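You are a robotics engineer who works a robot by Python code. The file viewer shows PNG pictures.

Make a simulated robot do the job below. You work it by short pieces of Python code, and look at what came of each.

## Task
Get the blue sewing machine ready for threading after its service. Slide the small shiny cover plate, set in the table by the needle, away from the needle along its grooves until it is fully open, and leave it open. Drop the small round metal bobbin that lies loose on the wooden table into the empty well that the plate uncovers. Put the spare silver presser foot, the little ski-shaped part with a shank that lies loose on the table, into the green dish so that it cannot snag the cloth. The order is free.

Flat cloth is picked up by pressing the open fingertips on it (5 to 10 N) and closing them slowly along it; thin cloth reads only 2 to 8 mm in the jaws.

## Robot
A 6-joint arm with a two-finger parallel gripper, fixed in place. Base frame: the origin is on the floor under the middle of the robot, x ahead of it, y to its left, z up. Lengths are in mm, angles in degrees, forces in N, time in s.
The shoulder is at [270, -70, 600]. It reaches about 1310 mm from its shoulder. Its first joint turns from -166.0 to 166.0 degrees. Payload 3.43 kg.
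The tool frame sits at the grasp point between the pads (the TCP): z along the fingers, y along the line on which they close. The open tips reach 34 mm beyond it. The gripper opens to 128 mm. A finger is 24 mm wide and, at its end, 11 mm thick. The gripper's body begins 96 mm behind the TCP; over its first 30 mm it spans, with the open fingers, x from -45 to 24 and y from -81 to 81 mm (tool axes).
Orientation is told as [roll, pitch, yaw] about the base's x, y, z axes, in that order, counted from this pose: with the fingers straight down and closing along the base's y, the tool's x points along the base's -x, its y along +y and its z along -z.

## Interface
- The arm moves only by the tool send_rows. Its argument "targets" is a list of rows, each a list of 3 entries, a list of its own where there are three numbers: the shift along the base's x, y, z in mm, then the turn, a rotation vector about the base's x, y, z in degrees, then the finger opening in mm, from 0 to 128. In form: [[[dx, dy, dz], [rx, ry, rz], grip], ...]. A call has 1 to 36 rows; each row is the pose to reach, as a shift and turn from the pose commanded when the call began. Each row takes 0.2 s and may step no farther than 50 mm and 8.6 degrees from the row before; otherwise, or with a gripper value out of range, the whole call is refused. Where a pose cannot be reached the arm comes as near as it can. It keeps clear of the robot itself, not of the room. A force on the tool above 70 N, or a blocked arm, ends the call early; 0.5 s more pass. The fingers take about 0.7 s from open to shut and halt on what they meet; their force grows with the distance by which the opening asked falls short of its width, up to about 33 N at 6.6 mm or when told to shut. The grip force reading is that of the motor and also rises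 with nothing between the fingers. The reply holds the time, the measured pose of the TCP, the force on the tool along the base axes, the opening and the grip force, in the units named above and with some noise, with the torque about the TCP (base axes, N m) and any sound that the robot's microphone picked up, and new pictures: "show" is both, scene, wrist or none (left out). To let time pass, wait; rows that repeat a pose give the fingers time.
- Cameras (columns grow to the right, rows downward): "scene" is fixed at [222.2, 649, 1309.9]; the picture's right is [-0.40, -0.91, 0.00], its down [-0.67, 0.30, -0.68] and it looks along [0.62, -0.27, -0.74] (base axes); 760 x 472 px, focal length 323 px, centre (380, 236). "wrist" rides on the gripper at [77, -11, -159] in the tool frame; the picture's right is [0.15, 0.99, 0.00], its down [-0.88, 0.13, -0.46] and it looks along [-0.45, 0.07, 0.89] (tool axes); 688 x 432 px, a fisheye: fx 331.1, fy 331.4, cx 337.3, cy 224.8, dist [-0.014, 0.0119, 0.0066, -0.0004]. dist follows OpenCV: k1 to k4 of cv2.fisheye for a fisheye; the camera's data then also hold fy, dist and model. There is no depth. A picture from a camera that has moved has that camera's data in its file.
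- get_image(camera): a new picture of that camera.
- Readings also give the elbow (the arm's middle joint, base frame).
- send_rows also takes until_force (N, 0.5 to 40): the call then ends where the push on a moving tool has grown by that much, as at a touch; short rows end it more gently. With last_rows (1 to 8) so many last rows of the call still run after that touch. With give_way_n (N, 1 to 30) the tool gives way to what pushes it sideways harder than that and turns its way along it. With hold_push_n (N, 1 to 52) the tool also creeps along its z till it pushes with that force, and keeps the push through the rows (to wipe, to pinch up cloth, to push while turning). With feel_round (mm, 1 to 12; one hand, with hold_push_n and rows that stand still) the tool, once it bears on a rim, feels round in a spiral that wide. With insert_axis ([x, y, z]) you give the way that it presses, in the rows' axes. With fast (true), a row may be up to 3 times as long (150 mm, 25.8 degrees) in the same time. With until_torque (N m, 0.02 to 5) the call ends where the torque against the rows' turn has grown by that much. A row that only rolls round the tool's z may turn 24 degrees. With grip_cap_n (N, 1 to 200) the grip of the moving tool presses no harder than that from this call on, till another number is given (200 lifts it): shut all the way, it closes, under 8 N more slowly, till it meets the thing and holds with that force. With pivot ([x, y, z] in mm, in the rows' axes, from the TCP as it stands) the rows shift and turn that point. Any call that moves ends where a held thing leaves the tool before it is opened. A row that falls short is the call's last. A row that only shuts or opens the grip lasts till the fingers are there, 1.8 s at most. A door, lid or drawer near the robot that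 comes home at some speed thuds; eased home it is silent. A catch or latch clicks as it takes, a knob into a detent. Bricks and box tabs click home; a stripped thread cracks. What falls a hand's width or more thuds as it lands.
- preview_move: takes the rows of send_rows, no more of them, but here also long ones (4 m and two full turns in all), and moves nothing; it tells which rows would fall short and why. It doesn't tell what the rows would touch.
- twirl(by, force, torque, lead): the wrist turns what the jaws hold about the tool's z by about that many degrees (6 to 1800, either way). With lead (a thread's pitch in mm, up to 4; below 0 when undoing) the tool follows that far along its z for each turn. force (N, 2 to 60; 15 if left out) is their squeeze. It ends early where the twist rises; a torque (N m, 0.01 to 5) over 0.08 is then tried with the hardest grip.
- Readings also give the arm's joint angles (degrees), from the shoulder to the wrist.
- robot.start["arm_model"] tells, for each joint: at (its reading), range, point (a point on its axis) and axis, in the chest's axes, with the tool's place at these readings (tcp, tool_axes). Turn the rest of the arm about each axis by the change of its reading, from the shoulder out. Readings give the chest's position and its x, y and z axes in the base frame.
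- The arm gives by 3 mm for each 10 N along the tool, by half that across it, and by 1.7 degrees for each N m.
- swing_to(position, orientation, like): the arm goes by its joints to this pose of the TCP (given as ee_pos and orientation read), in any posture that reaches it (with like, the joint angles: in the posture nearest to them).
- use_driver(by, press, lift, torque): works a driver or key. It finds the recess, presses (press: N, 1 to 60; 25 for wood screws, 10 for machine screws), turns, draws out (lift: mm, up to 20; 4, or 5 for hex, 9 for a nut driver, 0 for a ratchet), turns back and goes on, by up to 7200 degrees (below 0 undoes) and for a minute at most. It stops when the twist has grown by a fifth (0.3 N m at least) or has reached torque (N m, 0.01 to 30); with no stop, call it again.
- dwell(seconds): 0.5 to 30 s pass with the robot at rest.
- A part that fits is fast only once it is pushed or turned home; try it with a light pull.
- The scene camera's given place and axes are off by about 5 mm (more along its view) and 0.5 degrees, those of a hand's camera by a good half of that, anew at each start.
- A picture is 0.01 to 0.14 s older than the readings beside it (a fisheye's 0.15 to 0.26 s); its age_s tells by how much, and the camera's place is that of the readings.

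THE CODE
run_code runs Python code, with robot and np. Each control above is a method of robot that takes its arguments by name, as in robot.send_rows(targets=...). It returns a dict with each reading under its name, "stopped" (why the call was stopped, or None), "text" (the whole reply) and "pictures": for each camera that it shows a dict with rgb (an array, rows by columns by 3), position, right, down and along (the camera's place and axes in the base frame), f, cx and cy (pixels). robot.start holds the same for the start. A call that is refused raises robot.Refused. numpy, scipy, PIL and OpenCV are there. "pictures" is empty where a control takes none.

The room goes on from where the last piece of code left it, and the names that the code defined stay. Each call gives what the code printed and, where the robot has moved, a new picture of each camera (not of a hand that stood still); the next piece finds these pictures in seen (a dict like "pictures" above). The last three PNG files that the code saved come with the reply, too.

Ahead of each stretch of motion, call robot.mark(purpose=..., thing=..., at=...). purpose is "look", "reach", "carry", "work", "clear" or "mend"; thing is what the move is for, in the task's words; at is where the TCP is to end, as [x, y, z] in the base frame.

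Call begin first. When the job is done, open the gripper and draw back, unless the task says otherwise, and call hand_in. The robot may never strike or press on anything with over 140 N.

Request:
begin()

```text
The code runs in /workdir/runs/start0.
clock: 0.0
ee_pos: [492.0, 307.8, 1082.7]
orientation: [0.0, 0.1, 0.1]
contact_force: [0.4, 0.5, -0.1]
ft_torque: [-0.02, 0.04, -0.01]
gripper_width: 127.8
grip_force: 0.1
joint angles: [-59.8, -6.9, 0.0, 82.8, 0.0, 104.1, 59.8]
elbow: [259.1, -89.8, 1174.2]
chest position: [271.1, -0.3, 598.4]
chest axes: [[1.0, -0.0004, -0.0012], [0.0004, 1.0, 0.0001], [0.0012, -0.0001, 1.0]]
at 0 s; pictures: scene, wrist
```

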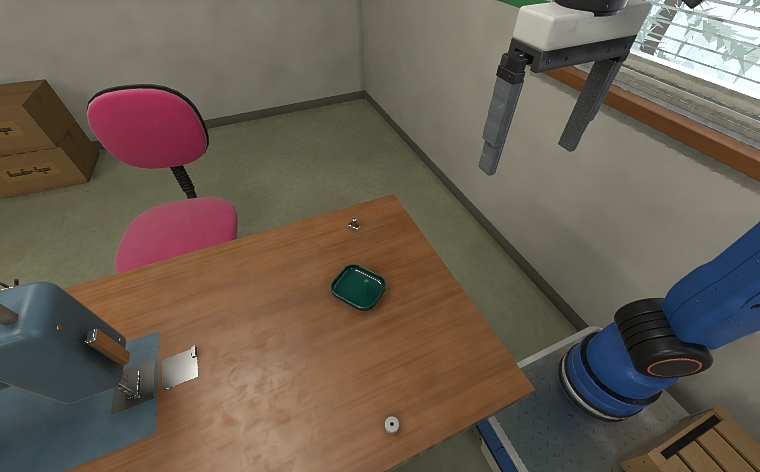

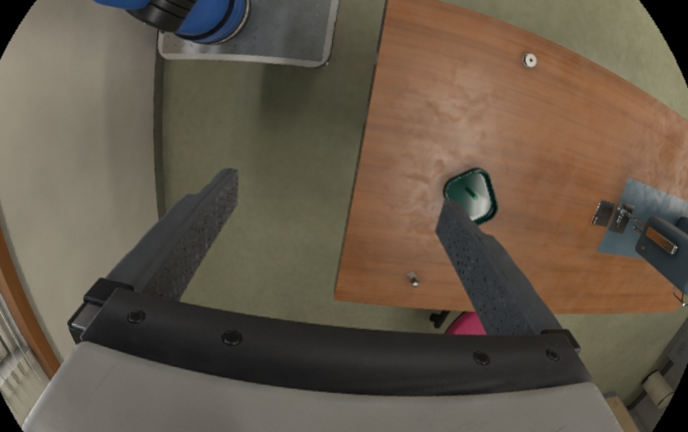

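```python
import cv2, json
from PIL import Image
s=robot.start
print(s.keys())
for k,v in s['pictures'].items():
    print(k,{a:b for a,b in v.items() if a!='rgb'})
print(s['arm_model'])
def crop(p,x0,y0,x1,y1,sc,name):
    im=Image.fromarray(p['rgb']).crop((x0,y0,x1,y1)).resize((int((x1-x0)*sc),int((y1-y0)*sc)),Image.LANCZOS); im.save(name)
sc0=s['pictures']['scene']; w0=s['pictures']['wrist']
crop(sc0,80,300,240,440,7,'a.png')
crop(sc0,300,190,440,450,4,'b.png')
crop(w0,380,30,688,320,3.5,'c.png')
```

```text
dict_keys(['stopped', 'text', 'clock', 'ee_pos', 'orientation', 'contact_force', 'ft_torque', 'gripper_width', 'grip_force', 'joint angles', 'elbow', 'chest position', 'chest axes', 'pictures', 'arm_model'])
scene {'position': array([ 222.2,  649. , 1309.9]), 'right': array([-0.404 , -0.9148,  0.    ]), 'down': array([-0.6731,  0.2973, -0.6771]), 'along': array([ 0.6194, -0.2736, -0.7359]), 'f': 323.3, 'cx': 380.0, 'cy': 236.0, 'age_s': 0.09}
wrist {'position': array([ 414.3,  297.2, 1243. ]), 'right': array([-1.472e-01,  9.891e-01, -6.000e-04]), 'down': array([0.881 , 0.1313, 0.4546]), 'along': array([ 0.4497,  0.0664, -0.8907]), 'f': 331.1, 'cx': 337.3, 'cy': 224.8, 'fy': 331.4, 'dist': array([-0.014 ,  0.0119,  0.0066, -0.0004]), 'model': 'fisheye', 'age_s': 0.179}
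{'at': [-59.82, -6.89, 0.0, 82.78, -0.01, 104.1, 59.84], 'range': [[-164.0, 164.0], [-84.0, 118.0], [0.0, 0.0], [2.0, 147.0], [-164.0, 164.0], [-115.0, 115.0], [-172.0, 172.0]], 'point': [[-0.5, -70.0, -163.5], [-0.7, -70.0, 1.5], [-11.3, -87.8, 172.0], [-13.6, -90.8, 575.2], [56.9, 30.6, 656.9], [218.5, 308.5, 737.9], [218.6, 308.5, 667.9]], 'axis': [[0.0012, -0.0001, -1.0], [-0.8644, 0.5028, -0.0011], [0.0, 0.0, 0.0], [-0.8644, 0.5028, -0.0011], [0.4873, 0.8383, 0.2444], [-0.8644, 0.5028, -0.0013], [0.0015, 0.0, -1.0]], 'slides': [False, False, False, False, False, False, False], 'tcp': [218.9, 308.6, 486.9], 'tool_axes': [[-1.0, 0.0004, -0.0015], [0.0004, 1.0, 0.0], [0.0015, 0.0, -1.0]]}
at 0 s; pictures: a.png, b.png, c.png
```

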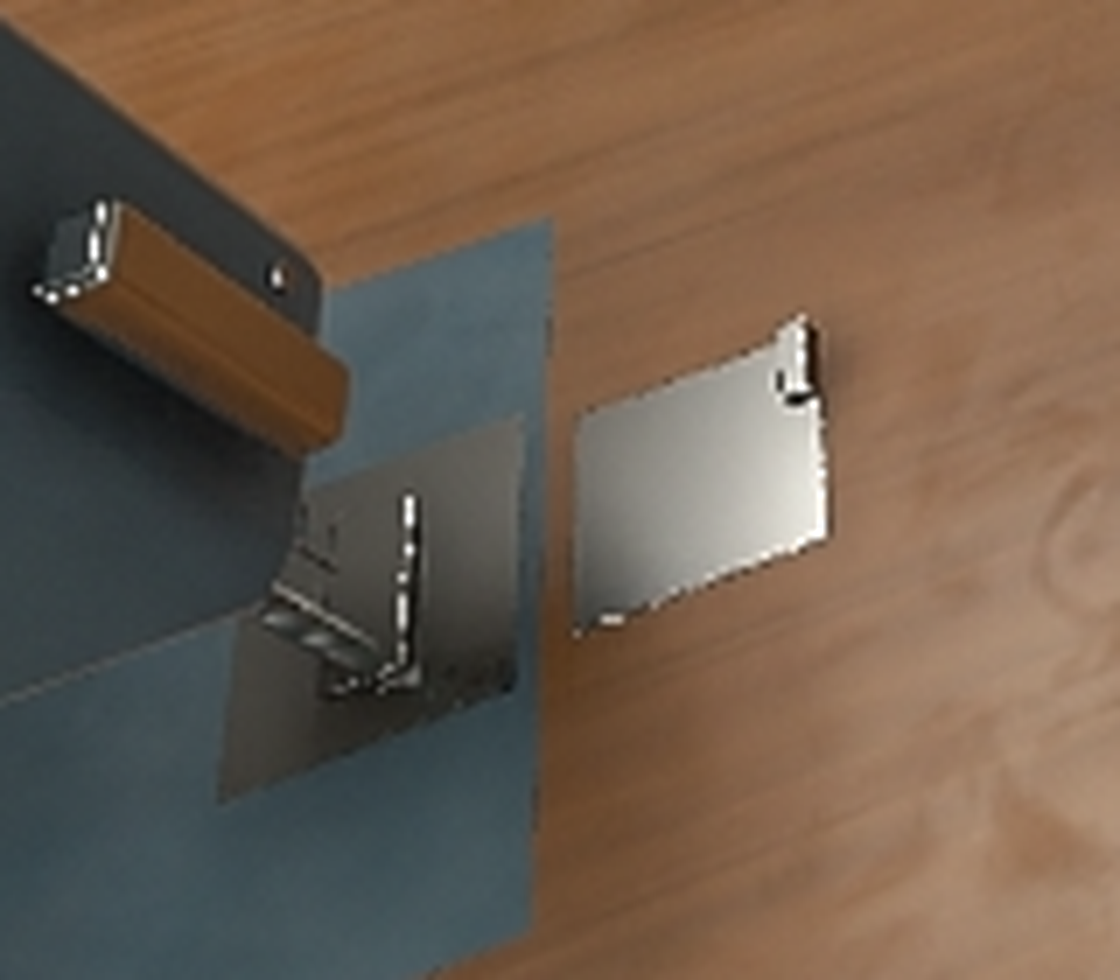

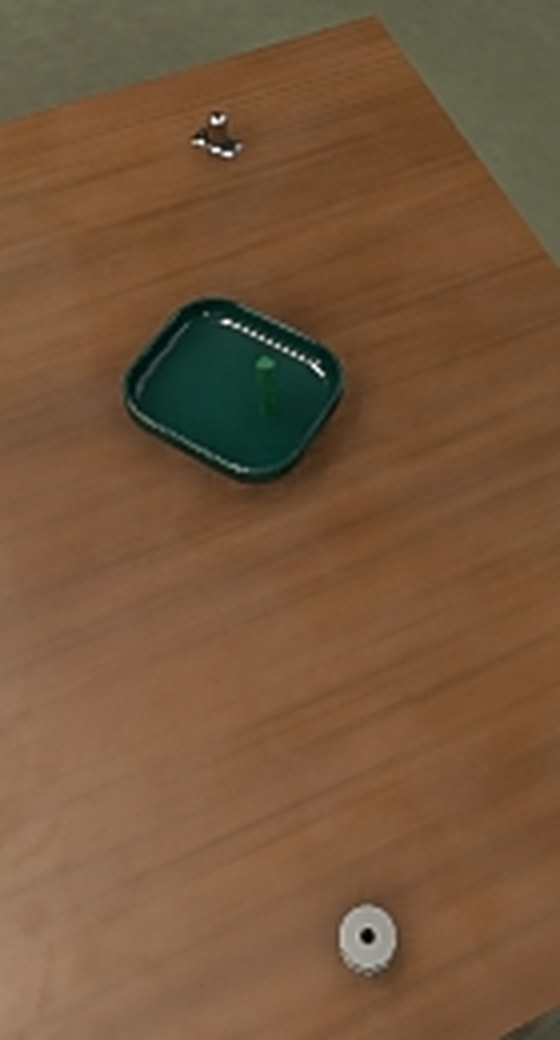

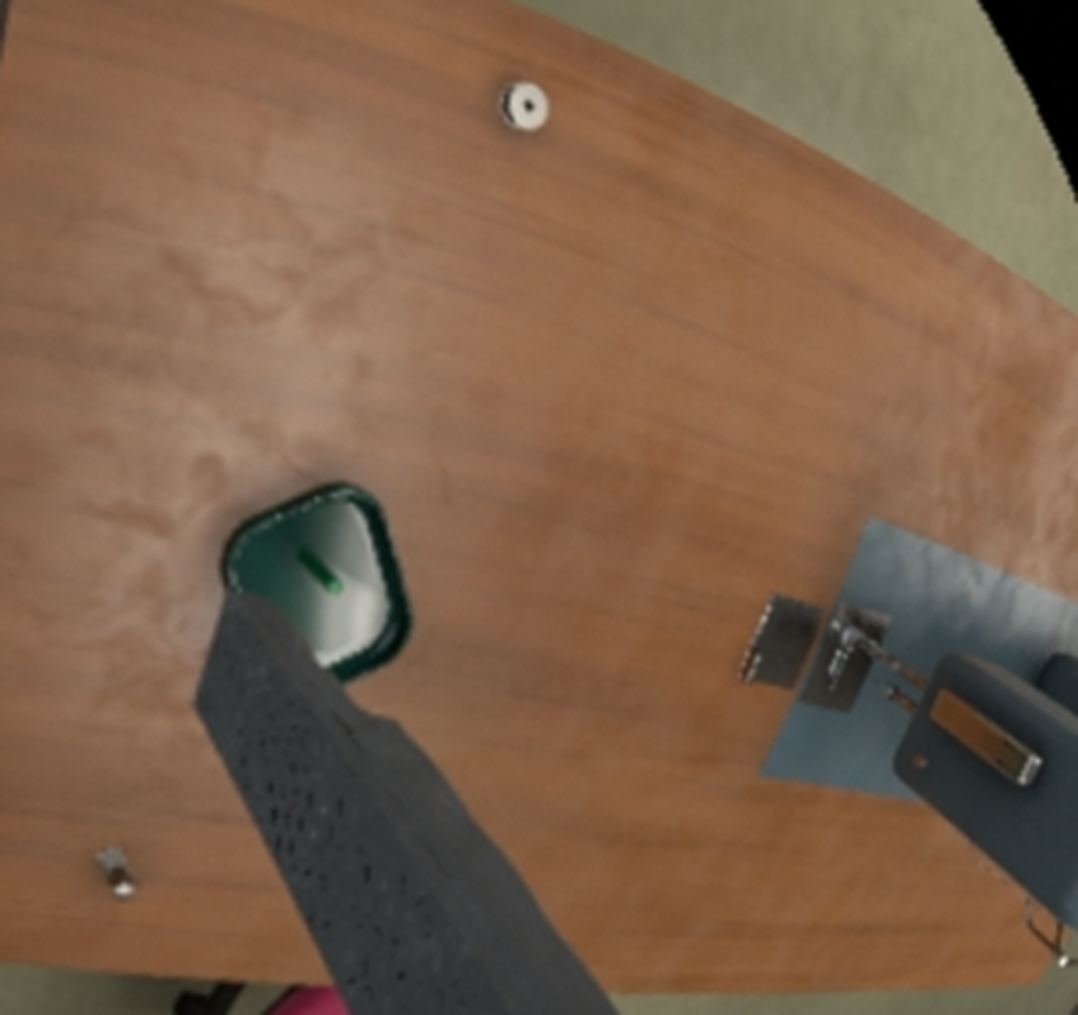

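```python
def ray(p,u,v):
    if p.get('model')=='fisheye':
        K=np.array([[p['f'],0,p['cx']],[0,p['fy'],p['cy']],[0,0,1.]])
        xd=(u-p['cx'])/p['f']; yd=(v-p['cy'])/p['fy']; td=np.hypot(xd,yd); t=td; k=p['dist']
        for _ in range(20):
            t-= (t*(1+k[0]*t**2+k[1]*t**4+k[2]*t**6+k[3]*t**8)-td)/(1+3*k[0]*t**2+5*k[1]*t**4+7*k[2]*t**6+9*k[3]*t**8)
        d=np.array([np.sin(t)*xd/max(td,1e-9),np.sin(t)*yd/max(td,1e-9),np.cos(t)])
    else:
        d=np.array([(u-p['cx'])/p['f'],(v-p['cy'])/p['f'],1])
    d=d[0]*p['right']+d[1]*p['down']+d[2]*p['along']
    return np.array(p['position'],float),d/np.linalg.norm(d)
def proj(p,X):
    X=np.asarray(X,float)-p['position']; x,y,z=X@p['right'],X@p['down'],X@p['along']
    if p.get('model')=='fisheye':
        r=np.hypot(x,y); t=np.arctan2(r,z);k=p['dist']; td=t*(1+k[0]*t**2+k[1]*t**4+k[2]*t**6+k[3]*t**8)
        return np.stack([p['cx']+p['f']*td*x/np.maximum(r,1e-9),p['cy']+p['fy']*td*y/np.maximum(r,1e-9)],-1)
    return np.stack([p['cx']+p['f']*x/z,p['cy']+p['f']*y/z],-1)
def tri(*obs):
    A=np.zeros((3,3));b=np.zeros(3);R=[ray(*o) for o in obs]
    for o,d in R:
        M=np.eye(3)-np.outer(d,d);A+=M;b+=M@o
    X=np.linalg.solve(A,b)
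    return X.round(1),[round(float(np.linalg.norm(np.cross(X-o,d))),1) for o,d in R]
def onz(p,u,v,z):
    o,d=ray(p,u,v); return (o+d*(z-o[2])/d[2]).round(1)
A=lambda x,y:(sc0,80+x/7-.5,300+y/7-.5)
B=lambda x,y:(sc0,300+x/4-.5,190+y/4-.5)
C=lambda x,y:(w0,380+x/3.5-.5,30+y/3.5-.5)
print('bobbin',tri(B(367,936),C(528,105)))
print('foot top',tri(B(217,119),C(123,889)))
print('foot base',tri(B(217,145),C(112,860)))
print('peg top',tri(B(265,362),C(335,587)))
print('peg bot',tri(B(268,415),C(303,551)))
print('bed corner',tri(A(552,216),C(762,774)))
print('bed corner2',tri(A(532,930),C(870,518)))
print('plate c near needle, near',tri(A(575,634),C(822,607)))
print('plate c near needle, far',tri(A(578,416),C(795,688)))
print('plate c away, near',tri(A(829,537),C(775,595)))
print('tab',tri(A(803,320),C(745,680)))
print('table corner',tri((sc0,394,194),(w0,335,299)))
print('lamp top',tri(A(100,240),C(1025,780)))
print('screw',tri(A(278,273),C(919,762)))
```

```text
bobbin (array([326.9, 585.3, 765.5]), [1.1, 1.1])
foot top (array([744.7, 486. , 777.9]), [0.7, 0.7])
foot base (array([746.7, 485.9, 752.2]), [1.0, 1.0])
peg top (array([558.3, 530.9, 801.6]), [1.1, 1.1])
peg bot (array([557.5, 531.5, 757.8]), [1.6, 1.6])
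bed corner (array([635.3, 908.7, 760.7]), [1.1, 1.1])
bed corner2 (array([460.1, 910.6, 758.5]), [1.8, 1.8])
plate c near needle, near (array([523.3, 904.8, 753.3]), [0.6, 0.6])
plate c near needle, far (array([574.7, 901.6, 761.1]), [1.1, 1.1])
plate c away, near (array([521.4, 848.3, 759.4]), [2.3, 2.3])
tab (array([576.1, 848.8, 764.1]), [0.6, 0.6])
table corner (array([809.5, 351. , 761.4]), [2.7, 2.7])
lamp top (array([532.5, 899.1, 937.6]), [3.3, 3.3])
screw (array([565.2, 910.5, 865.9]), [0.9, 0.9])
at 0 s; pictures: none, as the robot has not moved
```

```python
def avg(cam,n=6):
    ps=[robot.get_image(camera=cam) for _ in range(n)]
    ps=[p['pictures'][cam] if 'pictures' in p else p for p in ps]
    q=dict(ps[-1]); q['rgb']=np.mean([p['rgb'].astype(float) for p in ps],0).round().astype(np.uint8)
    for k in ['position','right','down','along']: q[k]=np.mean([p[k] for p in ps],0)
    return q
sc1=avg('scene'); w1=avg('wrist')
crop(sc1,335,208,375,243,20,'a.png')
crop(w1,394,260,434,298,20,'b.png')
crop(sc1,0,260,220,472,5,'c.png')
for n,uv in dict(l=(125,385),t=(205,297),r=(345,385),b=(255,483)).items(): print(n,onz(*B(*uv),772))
print(tri(B(345,385),C(222,565)),tri(B(255,483),C(350,483)),tri(B(125,385),C(410,635)))
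```

```text
l [591.9 592.3 772. ]
t [627.4 537.  772. ]
r [547.9 492.7 772. ]
b [515.3 553.7 772. ]
(array([565.4, 490.1, 757.3]), [7.9, 7.9]) (array([524.4, 549.8, 752.6]), [1.4, 1.4]) (array([584.9, 592.6, 779.4]), [1.7, 1.7])
at 0 s; pictures: a.png, b.png, c.png
```

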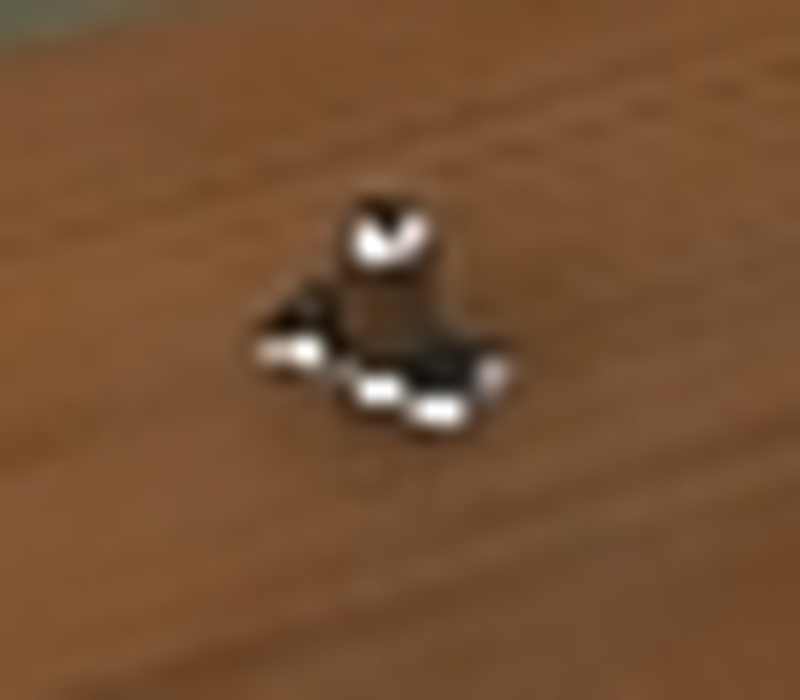

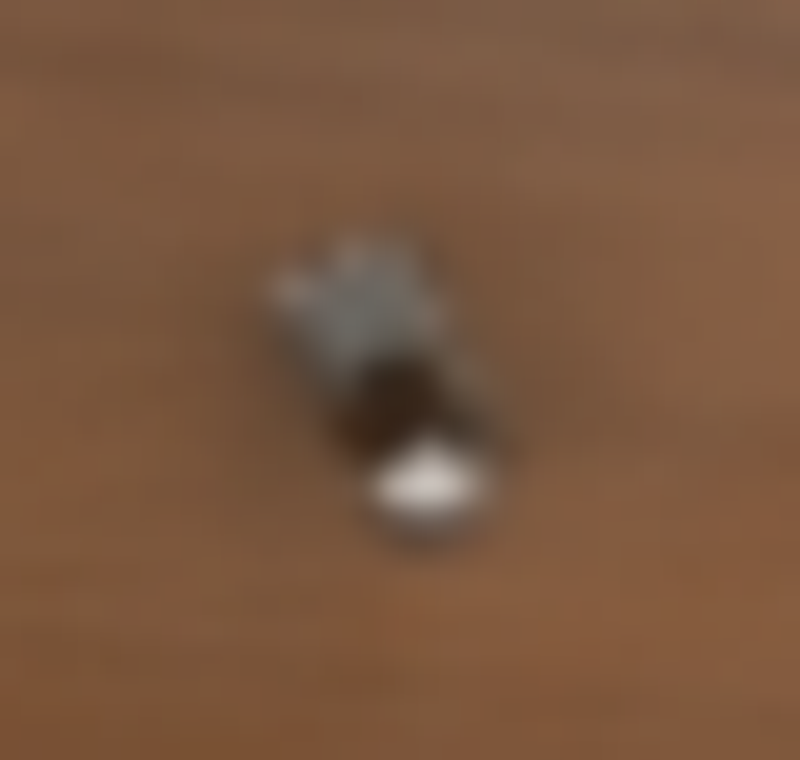

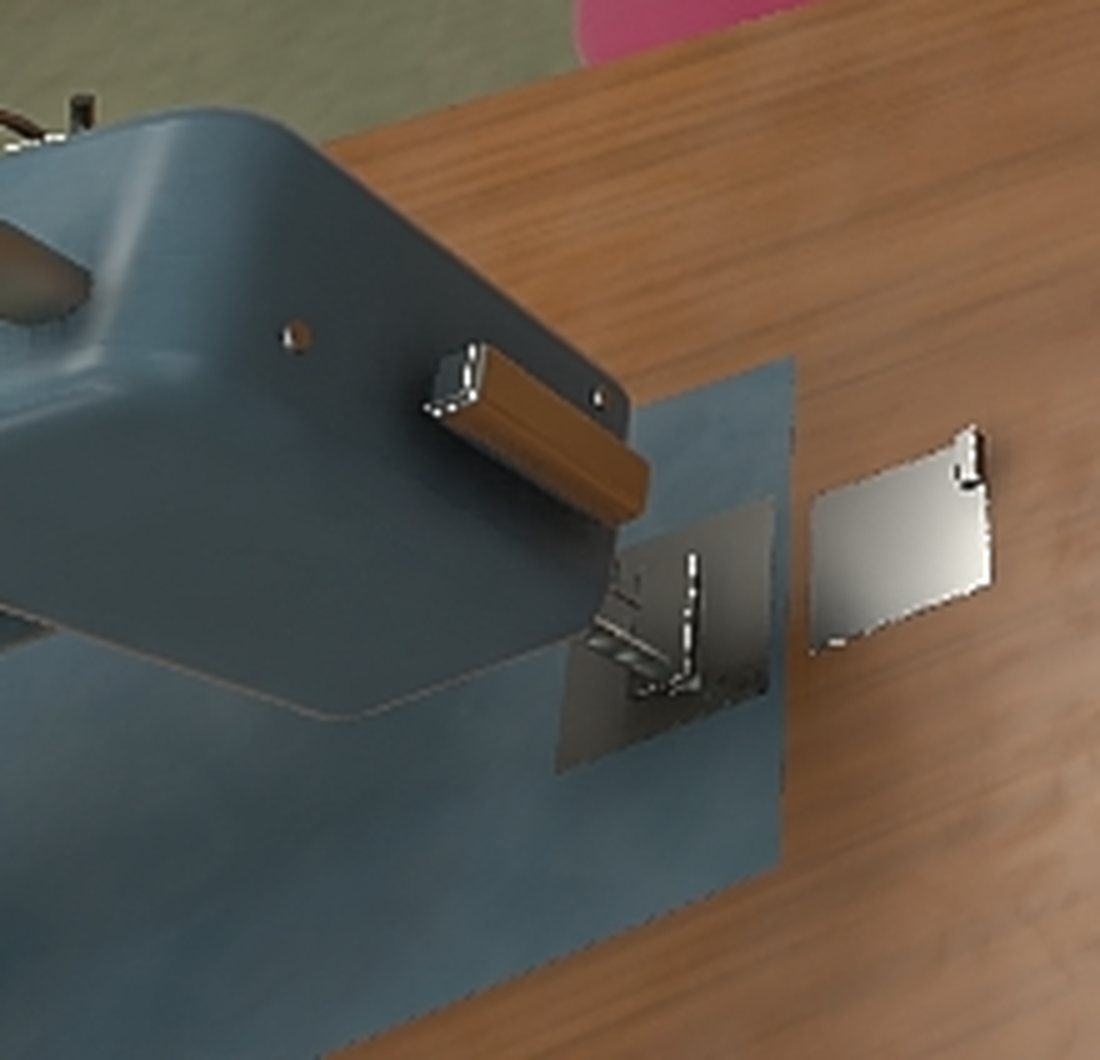

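```python
from scipy.spatial.transform import Rotation as Rot, Slerp
from scipy.interpolate import PchipInterpolator
a=onz(sc1,335+280/20-.5,208+325/20-.5,758); b=onz(sc1,335+475/20-.5,208+395/20-.5,758)
print(a,b,np.degrees(np.arctan2(*(a-b)[[1,0]])))
print(onz(w1,394+325/20-.5,260+255/20-.5,758),onz(w1,394+400/20-.5,260+395/20-.5,758))
R0=np.diag([-1.,1,-1])
def E(r,p,y): return Rot.from_euler('xyz',[r,p,y],degrees=True)
cmd={'p':np.array(s['ee_pos'],float),'R':E(*s['orientation']),'g':128.}
def plan(pts,R=None,g=None,v=200,w=38,n=None,rfrac=(0,1),gfrac=(0,.8)):
    P=np.array([cmd['p']]+[np.array(q,float) for q in pts])
    R=cmd['R'] if R is None else R; g=cmd['g'] if g is None else g
    d=np.r_[0,np.cumsum(np.maximum(np.linalg.norm(np.diff(P,axis=0),axis=1),1e-6))]
    f=PchipInterpolator(d/d[-1],P)
    ss=np.linspace(0,1,400); Q=f(ss); L=np.r_[0,np.cumsum(np.linalg.norm(np.diff(Q,axis=0),axis=1)+1e-9)]
    rv=(R*cmd['R'].inv()).as_rotvec(degrees=True)
    if n is None: n=int(max(2,np.ceil(max(L[-1]/v,np.linalg.norm(rv)/w/(rfrac[1]-rfrac[0]))*1.35/.2)))
    t=np.arange(1,n+1)/n; a_=.25
    u=np.where(t<a_,t*t/(2*a_*(1-a_)),np.where(t>1-a_,1-(1-t)**2/(2*a_*(1-a_)),(t-a_/2)/(1-a_)))
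    rows=[]
    for ui in u:
        q=f(np.interp(ui*L[-1],L,ss)); ur=np.clip((ui-rfrac[0])/(rfrac[1]-rfrac[0]),0,1)
        gi=g if ui>=gfrac[0] else cmd['g']
        rows.append([(q-cmd['p']).round(2).tolist(),(rv*ur).round(3).tolist(),float(gi)])
    return rows
def send(rows,**kw):
    r=robot.send_rows(targets=rows,**kw)
    if r['stopped']:
        cmd['p']=np.array(r['ee_pos'],float); cmd['R']=E(*r['orientation'])
    else:
        cmd['p']=cmd['p']+rows[-1][0]; cmd['R']=Rot.from_rotvec(rows[-1][1],degrees=True)*cmd['R']
    cmd['g']=rows[-1][2]
    print(r['text']); print('cmd',cmd['p'].round(1),cmd['R'].as_euler('xyz',degrees=True).round(1))
    return r
rows=plan([[745,486,865]],R=E(0,0,42),g=50)
print(len(rows)); print(robot.preview_move(targets=rows)['text'])
```

```text
[753.9 496.9 758. ] [733.5 479.7 758. ] 40.13548556223949
[735.6 478.1 758. ] [750.2 489.5 758. ]
13
every row is in reach
at 0 s; pictures: scene, wrist
```

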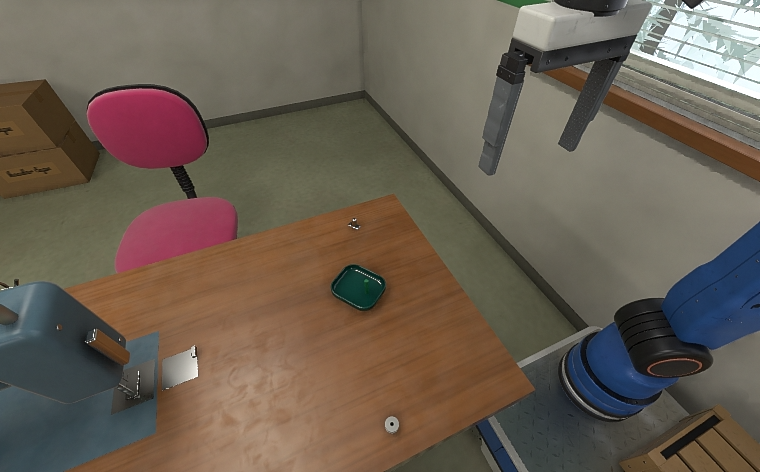

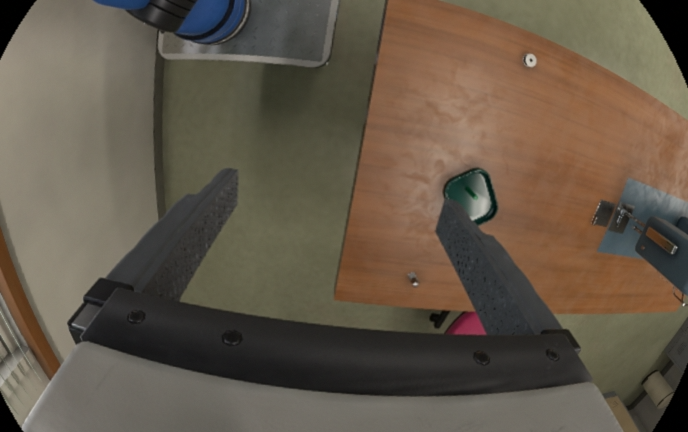

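```python
robot.mark(purpose="reach",thing="spare silver presser foot",at=[745,486,797])
rows=plan([[725,472,900],[745,486,842]],R=E(0,0,40),g=40,gfrac=(.3,1))
r=send(rows)
w2=avg('wrist',4); sc2=avg('scene',4)
u,v=proj(w2,[745,486,768]); print(u,v)
crop(w2,270,130,390,230,9,'a.png'); crop(sc2,310,150,410,250,9,'b.png')
```

```text
clock: 3.9
ee_pos: [744.7, 487.3, 843.7]
orientation: [0.1, 0.1, 39.7]
contact_force: [0.3, 0.1, -0.1]
ft_torque: [0.03, 0.0, 0.01]
gripper_width: 40.4
grip_force: 0.0
joint angles: [-49.6, 20.2, 0.0, 77.8, 0.1, 81.8, 9.9]
elbow: [424.3, 113.6, 1121.2]
joints allow a turn about the tool's z of: [160.0, -180.0]
chest position: [269.8, 0.6, 598.4]
chest axes: [[1.0, 0.0, -0.0016], [0.0, 1.0, -0.0009], [0.0016, 0.0009, 1.0]]
cmd [745. 486. 842.] [-0. -0. 40.]
334.31091162912605 174.72692971962945
at 4 s; pictures: scene, wrist, a.png, b.png
```

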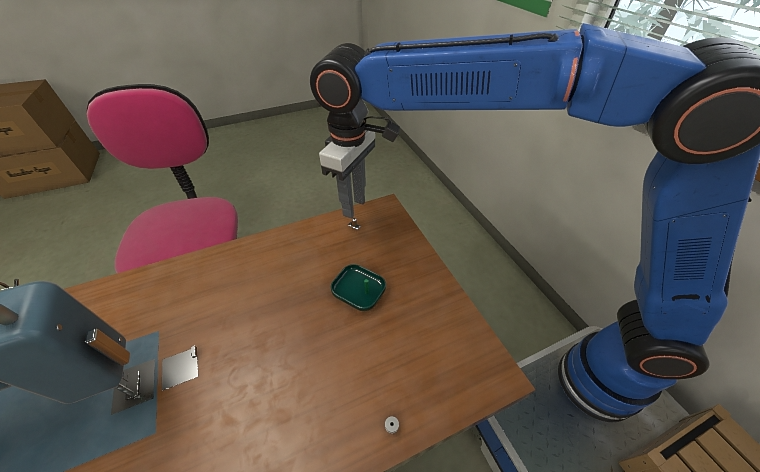

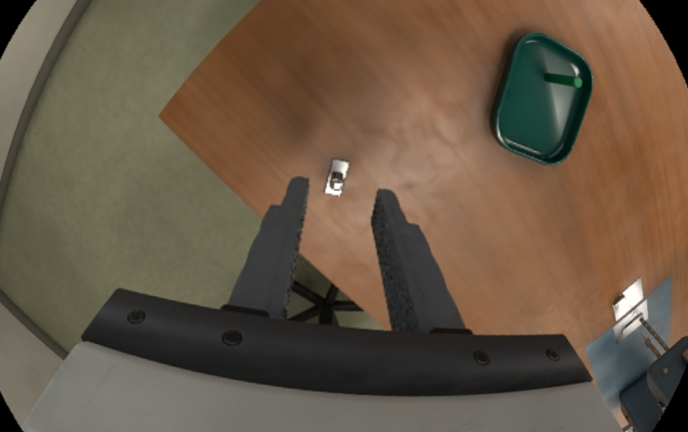

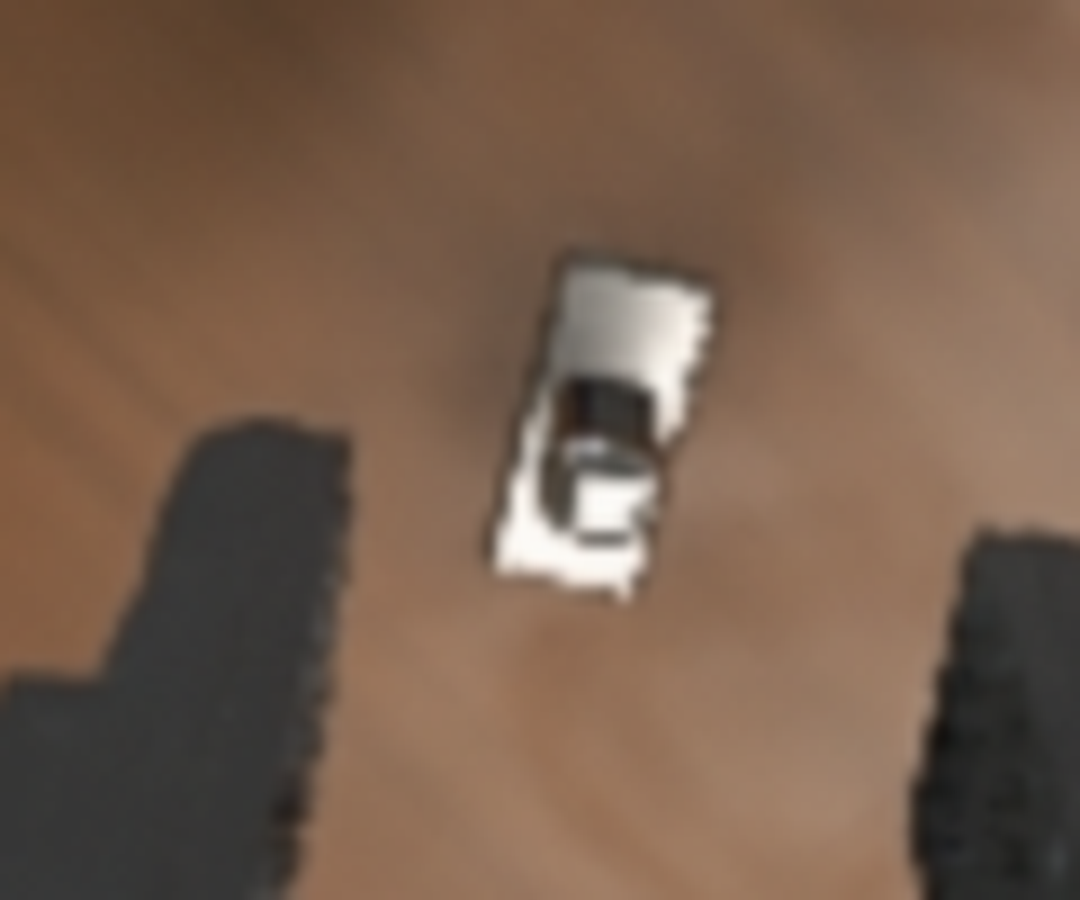

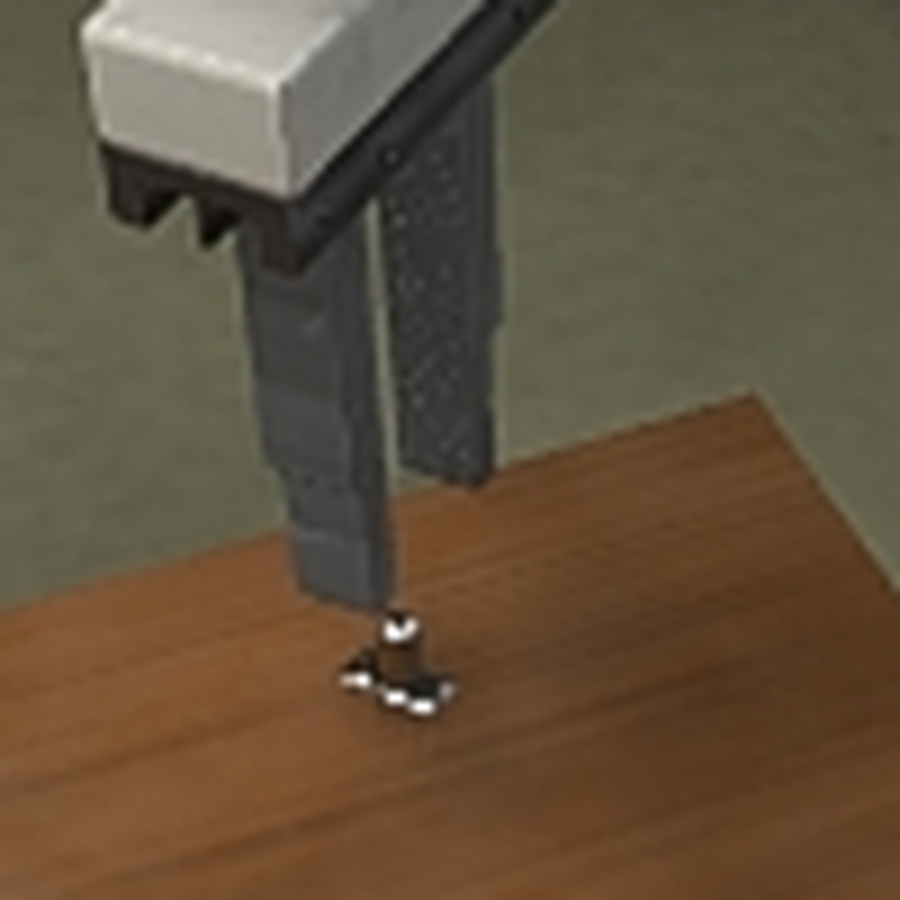

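```python
D=lambda x,y:(w2,270+x/9-.5,130+y/9-.5)
print('top',tri(D(610,500),B(217,119),C(123,889)), tri(D(610,500),B(217,119)))
for z in (757,760):
  cs=[onz(*D(*q),z) for q in [(565,258),(712,285),(635,595),(492,570)]]; print(z,cs,np.mean(cs,0))
  ax=(cs[2]+cs[3]-cs[0]-cs[1])/2; print(np.linalg.norm(ax),np.degrees(np.arctan2(ax[1],ax[0])),np.linalg.norm(cs[0]-cs[1]))
print('table corner',tri((sc2,310+752/9-.5,150+392/9-.5),(w0,335,299),(w2,159,116)))
print('peg top',tri(B(265,362),C(335,587),(w2,578,82)))
print('peg bot',tri(B(268,412),C(303,551),(w2,548,77)))
def toolpt(r,q):
    return np.array(r['ee_pos'])+E(*r['orientation']).as_matrix()@R0@np.array(q,float)
for sx in (12,-12):
  for sy in (-20.2,20.2):
    X=toolpt(r,[sx,sy,34]); print(sx,sy,(proj(w2,X)+.5-[270,130])*9,(proj(sc2,X)+.5-[310,150])*9)
crop(w2,470,20,620,180,6,'a.png'); crop(w2,570,260,688,432,6,'b.png')
print(w2['position'],w2['along'])
```

```text
top (array([745.1, 487.6, 778.4]), [3.2, 2.1, 1.3]) (array([744.2, 488.2, 779.8]), [2.6, 2.6])
757 [array([739.7, 477.6, 757. ]), array([731.9, 487.8, 757. ]), array([755.9, 504.9, 757. ]), array([763.8, 494.6, 757. ])] [747.825 491.225 757.   ]
29.48058683269372 35.33434188867355 12.84056073541965
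760 [array([739.1, 477. , 760. ]), array([731.4, 487. , 760. ]), array([755.1, 503.9, 760. ]), array([762.9, 493.8, 760. ])] [747.125 490.425 760.   ]
29.120182004925738 35.35469788067824 12.62101422231988
table corner (array([815.1, 351.6, 758.3]), [2.1, 0.6, 1.6])
peg top (array([558.1, 531.9, 802.8]), [1.8, 1.3, 2.2])
peg bot (array([557. , 532.2, 761.3]), [1.8, 1.7, 2.6])
12 -20.2 [329.55038749 405.29009663] [464.92074996 503.43909409]
12 20.2 [909.50761683 487.44096856] [386.36022008 601.41190013]
-12 -20.2 [292.52069838 720.19171476] [383.41347514 475.7463155 ]
-12 20.2 [847.19055875 795.36252717] [302.88838984 571.80481132]
[ 691.2  428.7 1003.5] [ 0.3028  0.3405 -0.8901]
at 4 s; pictures: a.png, b.png
```

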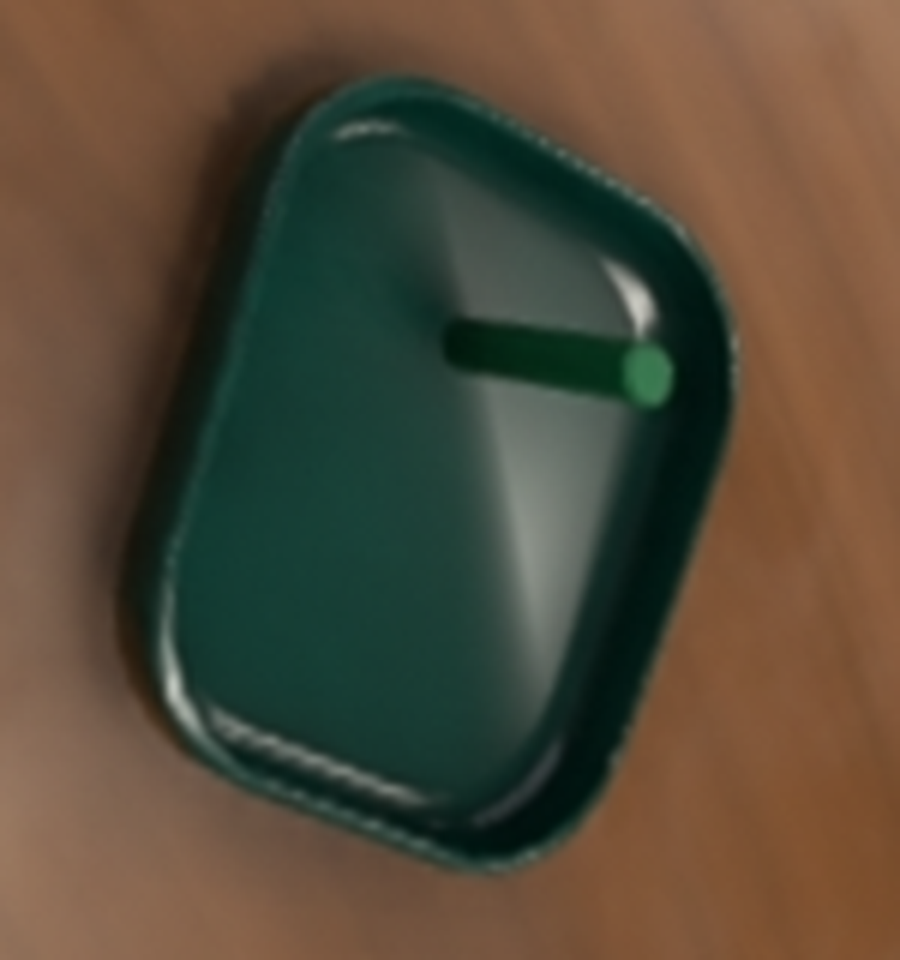

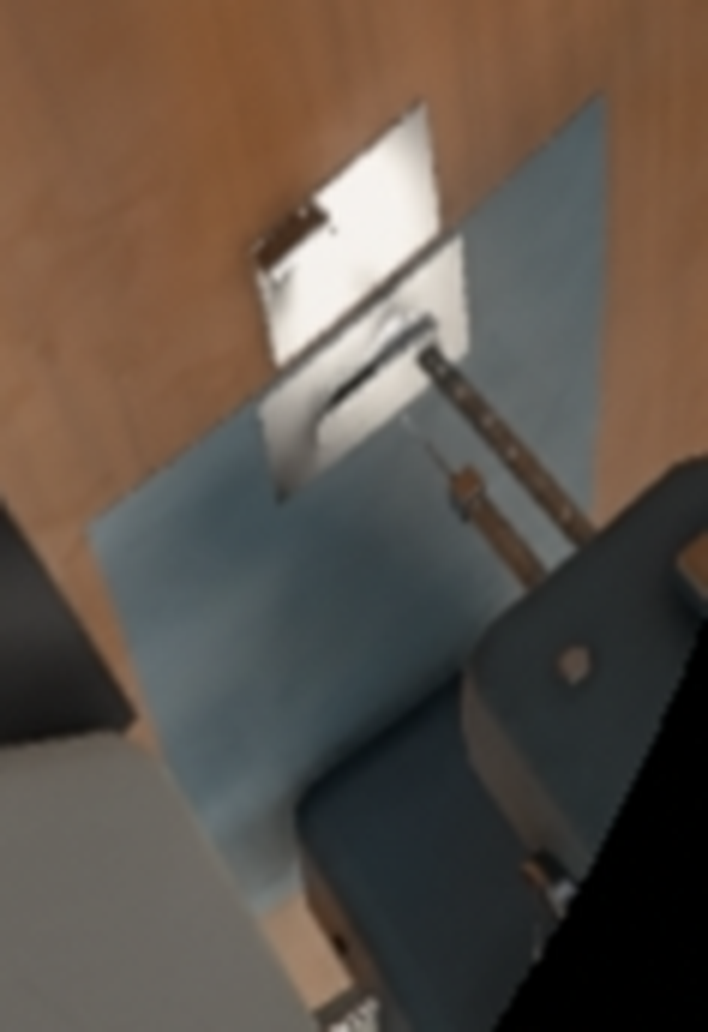

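```python
from scipy.optimize import least_squares
def corr(p,x):
    q=dict(p); M=np.array([p['right'],p['down'],p['along']]).T
    xx=x[:6] if p.get('model')=='fisheye' else x[6:12]
    q['position']=p['position']+M@xx[:3]; M2=M@Rot.from_rotvec(xx[3:6],degrees=True).as_matrix()
    q['right'],q['down'],q['along']=M2.T; return q
F=lambda x,y:(w2,470+x/6-.5,20+y/6-.5)
G=lambda x,y:(w2,570+x/6-.5,260+y/6-.5)
H=lambda x,y:(sc2,310+x/9-.5,150+y/9-.5)
feat={'bob':[B(367,936),C(528,105)],
'foottop':[D(610,500),H(400,625),(w1,394+428/20-.5,260+490/20-.5)],
'pegtop':[B(265,362),C(335,587),F(648,375)],
'T_bed1':[A(552,216),C(762,774),G(88,528)],
'T_bed2':[A(532,930),C(870,518),G(605,92)],
'T_pl1':[A(829,537),C(775,595),G(425,98)],
'T_corner':[H(752,392),(w0,335,299),(w2,159,116)],
'screw':[A(278,273),C(919,762),G(573,663)],
'T_np1':[A(522,418),C(802,703),G(258,408)],
'T_np2':[A(218,803),C(892,618),G(470,355)],
}
known=[(toolpt(r,[12,-21.7,34]),D(350,432),1.),(toolpt(r,[12,21.7,34]),D(975,530),1.),
       (toolpt(r,[12,21.7,34]),H(390,606),1.5),(toolpt(r,[-12,-21.7,34]),H(400,465),1.5)]
def BA():
    names=list(feat); X0=np.array([tri(*feat[n])[0] for n in names])
    def res(x):
        out=[x[:3]/2.5,x[3:6]/.3,x[6:9]/np.array([4,4,7]),x[9:12]/.5]
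        for i,n in enumerate(names):
            X=x[13+3*i:16+3*i]
            for p,u,v in feat[n]: out.append((proj(corr(p,x),X)-[u,v])/.7)
            if n.startswith('T_'): out.append([(X[2]-x[12])/.7])
        for X,(p,u,v),sg in known: out.append((proj(corr(p,x),X)-[u,v])/sg)
        if ZT is not None: out.append([(x[12]-ZT)/.5])
        return np.concatenate(out)
    so=least_squares(res,np.r_[np.zeros(12),757,X0.ravel()],loss='soft_l1')
    x=so.x; print('cal',x[:13].round(2),'rms',np.sqrt(np.mean(so.fun**2)).round(2))
    P={n:x[13+3*i:16+3*i] for i,n in enumerate(names)}
    for n in names: print(n,P[n].round(1),[ (proj(corr(p,x),P[n])-[u,v]).round(1).tolist() for p,u,v in feat[n]])
    for X,(p,u,v),sg in known: print('k',(proj(corr(p,x),X)-[u,v]).round(1))
    return x[:13],P
ZT=None
cal,P=BA()
def oz(o,z): return onz(corr(o[0],cal),o[1],o[2],z)
cs=[oz(D(*q),cal[12]+3) for q in [(565,258),(712,285),(635,595),(492,570)]]; print(cs,np.mean(cs,0))
for z in (770,775):
    print([oz(F(*q),z)[:2].tolist() for q in [(300,130),(400,77),(660,215),(735,350),(615,760),(500,872),(250,785),(160,640)]])
    print([oz(B(*q),z)[:2].tolist() for q in [(125,385),(205,297),(345,385),(255,478)]])
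```

```text
cal [-3.9000e+00 -3.4600e+00  9.0000e-01 -2.7000e-01  3.2000e-01  0.0000e+00
  1.3200e+00 -7.0000e-02 -1.7600e+00  3.0000e-02 -2.5000e-01  2.2000e-01
  7.5905e+02] rms 0.48
bob [326.7 586.1 761.4] [[0.2, 0.1], [0.0, 0.2]]
foottop [746.8 487.4 777.5] [[-0.1, -0.2], [-0.3, 0.1], [0.3, 0.4]]
pegtop [558.6 531.  800.3] [[0.5, 0.0], [0.2, 0.0], [-0.1, 0.1]]
T_bed1 [638.  913.1 759.1] [[-0.2, 0.1], [-0.4, 0.6], [0.2, -0.3]]
T_bed2 [459.6 913.1 759.1] [[-0.0, -0.1], [0.4, -0.1], [-0.2, -0.1]]
T_pl1 [521.1 850.4 759. ] [[0.1, -0.2], [0.0, -0.6], [0.0, 0.3]]
T_corner [815.4 351.4 759. ] [[0.0, -0.2], [-0.2, 0.5], [0.2, -0.1]]
screw [564.3 912.  867.7] [[0.3, 0.4], [0.5, 0.3], [-0.1, 0.2]]
T_np1 [583.7 919.1 758.9] [[-0.4, -0.6], [-0.3, -0.2], [0.3, -0.2]]
T_np2 [514.7 977.4 759.3] [[-0.1, -0.0], [0.4, 0.1], [-0.6, -0.7]]
k [-0.4  0.4]
k [-0.3 -0.5]
k [0.1 0.3]
k [-0.7  1.2]
[array([739.1, 473.3, 762.1]), array([731.6, 483.2, 762.1]), array([754.9, 499.9, 762.1]), array([762.5, 489.9, 762.1])] [747.025 486.575 762.1  ]
[[569.8, 490.3], [552.1, 492.6], [524.0, 529.8], [521.7, 552.9], [571.2, 591.7], [596.8, 593.5], [624.9, 556.5], [625.4, 531.9]]
[[594.7, 594.0], [630.4, 538.3], [550.0, 493.7], [519.8, 554.1]]
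[[572.4, 488.8], [555.1, 491.1], [527.6, 527.5], [525.4, 550.2], [573.9, 588.0], [598.8, 589.9], [626.3, 553.6], [626.8, 529.6]]
[[591.2, 594.5], [626.6, 539.3], [546.9, 495.2], [517.0, 555.0]]
at 4 s; pictures: none, as the robot has not moved
```

```python
robot.mark(purpose="reach",thing="spare silver presser foot",at=[747,486.5,798])
rows=plan([[747,486.3,797.5]],R=E(0,0,35.7),n=5)
rows.append([rows[-1][0],rows[-1][1],0.])
r=send(rows,grip_cap_n=15)
w3=avg('wrist',3); sc3=avg('scene',3); r3=r
crop(w3,270,130,410,260,7,'a.png'); crop(sc3,320,180,390,250,12,'b.png')
```

```text
clock: 7.6
ee_pos: [745.5, 485.4, 799.7]
orientation: [0.1, -0.2, 35.7]
contact_force: [-1.0, -1.3, 0.0]
ft_torque: [0.01, -0.01, 0.0]
gripper_width: 9.3
grip_force: 18.6
joint angles: [-49.6, 20.7, 0.0, 82.4, 0.0, 76.6, 13.8]
elbow: [427.7, 116.6, 1119.7]
joints allow a turn about the tool's z of: [150.0, -180.0]
chest position: [269.8, 0.7, 598.3]
chest axes: [[1.0, 0.0, -0.0016], [0.0, 1.0, -0.0009], [0.0016, 0.0009, 1.0]]
cmd [747.  486.3 797.5] [-0.  -0.  35.7]
at 8 s; pictures: scene, wrist, a.png, b.png
```

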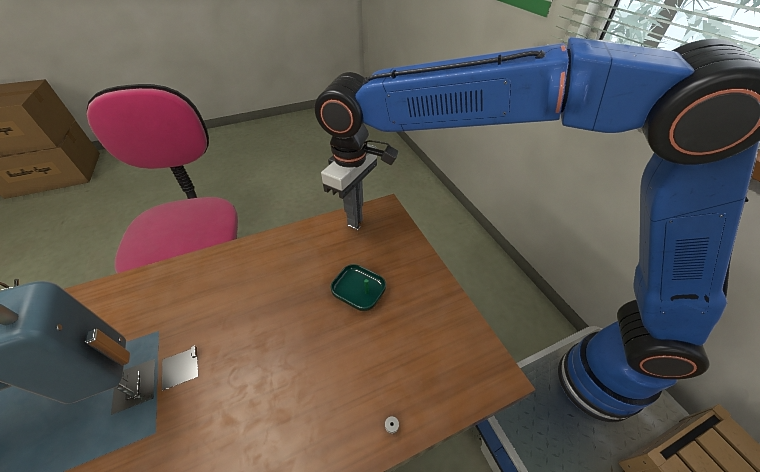

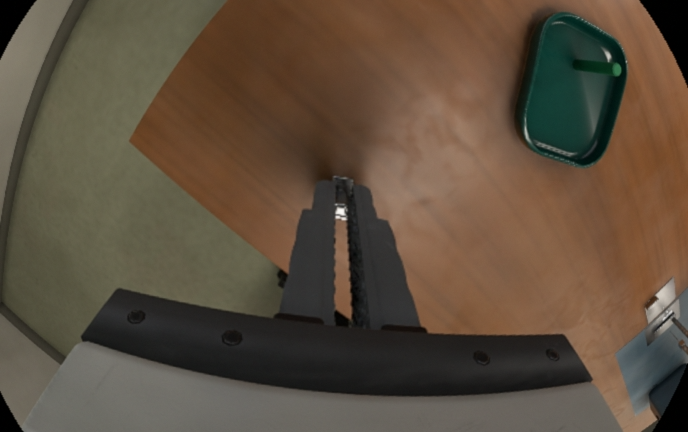

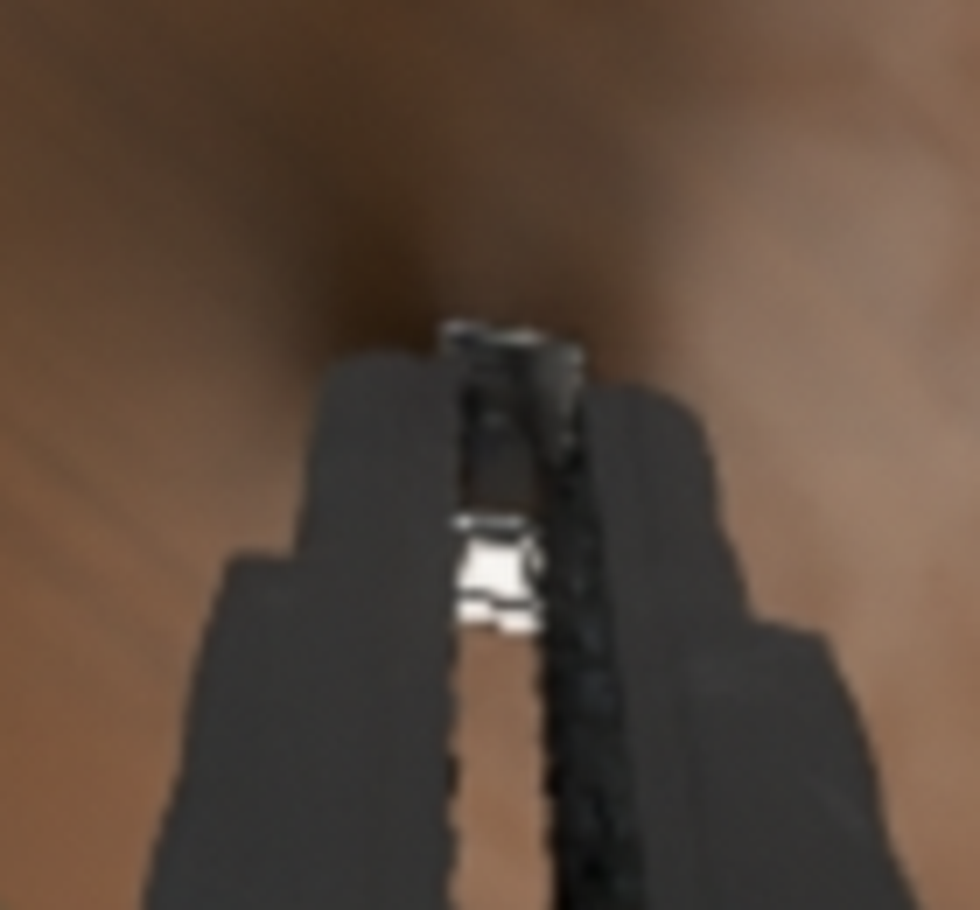

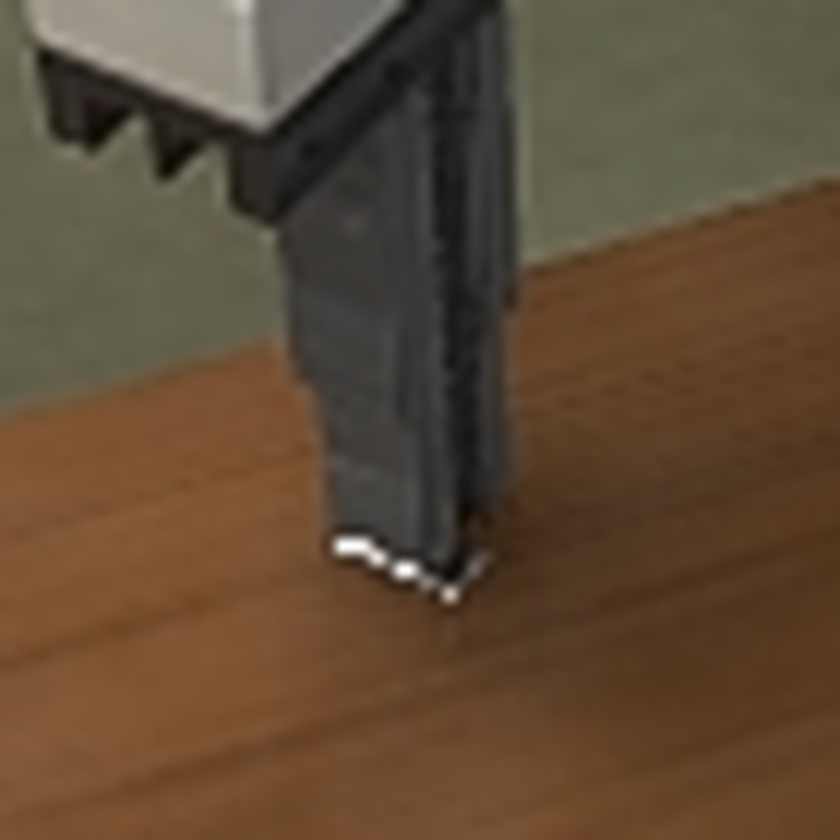

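```python
robot.mark(purpose="carry",thing="spare silver presser foot into the green dish",at=[588,552,802])
rows=plan([[744,487.5,825],[700,506,852],[625,537,852],[590,551,832],[588,552,811]],v=180)
r=send(rows)
if not r['stopped']:
    r=send([[[0,0,-2.*i],[0,0,0],0.] for i in range(1,9)],until_force=2.0)
w4=avg('wrist',3); sc4=avg('scene',3); r4=r
crop(w4,250,80,450,280,5,'a.png'); crop(sc4,320,240,400,320,12,'b.png')
```

```text
clock: 9.8
ee_pos: [587.0, 553.5, 813.5]
orientation: [0.0, -0.2, 35.7]
contact_force: [-0.3, 0.8, 0.3]
ft_torque: [-0.02, 0.0, 0.0]
gripper_width: 9.3
grip_force: 18.6
joint angles: [-63.1, 17.1, 0.0, 86.0, -0.1, 76.6, 27.4]
elbow: [365.0, 117.2, 1134.3]
joints allow a turn about the tool's z of: [140.0, -200.0]
chest position: [269.7, 0.8, 598.4]
chest axes: [[1.0, 0.0001, -0.0014], [-0.0001, 1.0, -0.0011], [0.0014, 0.0011, 1.0]]
cmd [588. 552. 811.] [-0.  -0.  35.7]
clock: 11.8
ee_pos: [587.0, 552.6, 802.3]
orientation: [0.1, -0.2, 35.7]
contact_force: [0.0, 0.7, 0.8]
ft_torque: [0.0, -0.02, 0.0]
gripper_width: 9.3
grip_force: 18.6
joint angles: [-63.1, 17.3, 0.0, 87.0, -0.1, 75.4, 27.4]
elbow: [366.9, 118.4, 1134.5]
joints allow a turn about the tool's z of: [140.0, -200.0]
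chest position: [269.7, 0.8, 598.4]
chest axes: [[1.0, 0.0, -0.0014], [0.0, 1.0, -0.0011], [0.0014, 0.0011, 1.0]]
stopped in row 7: the force on the tool changed by as much as was asked; the commanded pose now lies on the row's line, as far along as the tool got
cmd [587.  552.6 802.3] [ 0.1 -0.2 35.7]
at 12 s; pictures: scene, wrist, a.png, b.png
```

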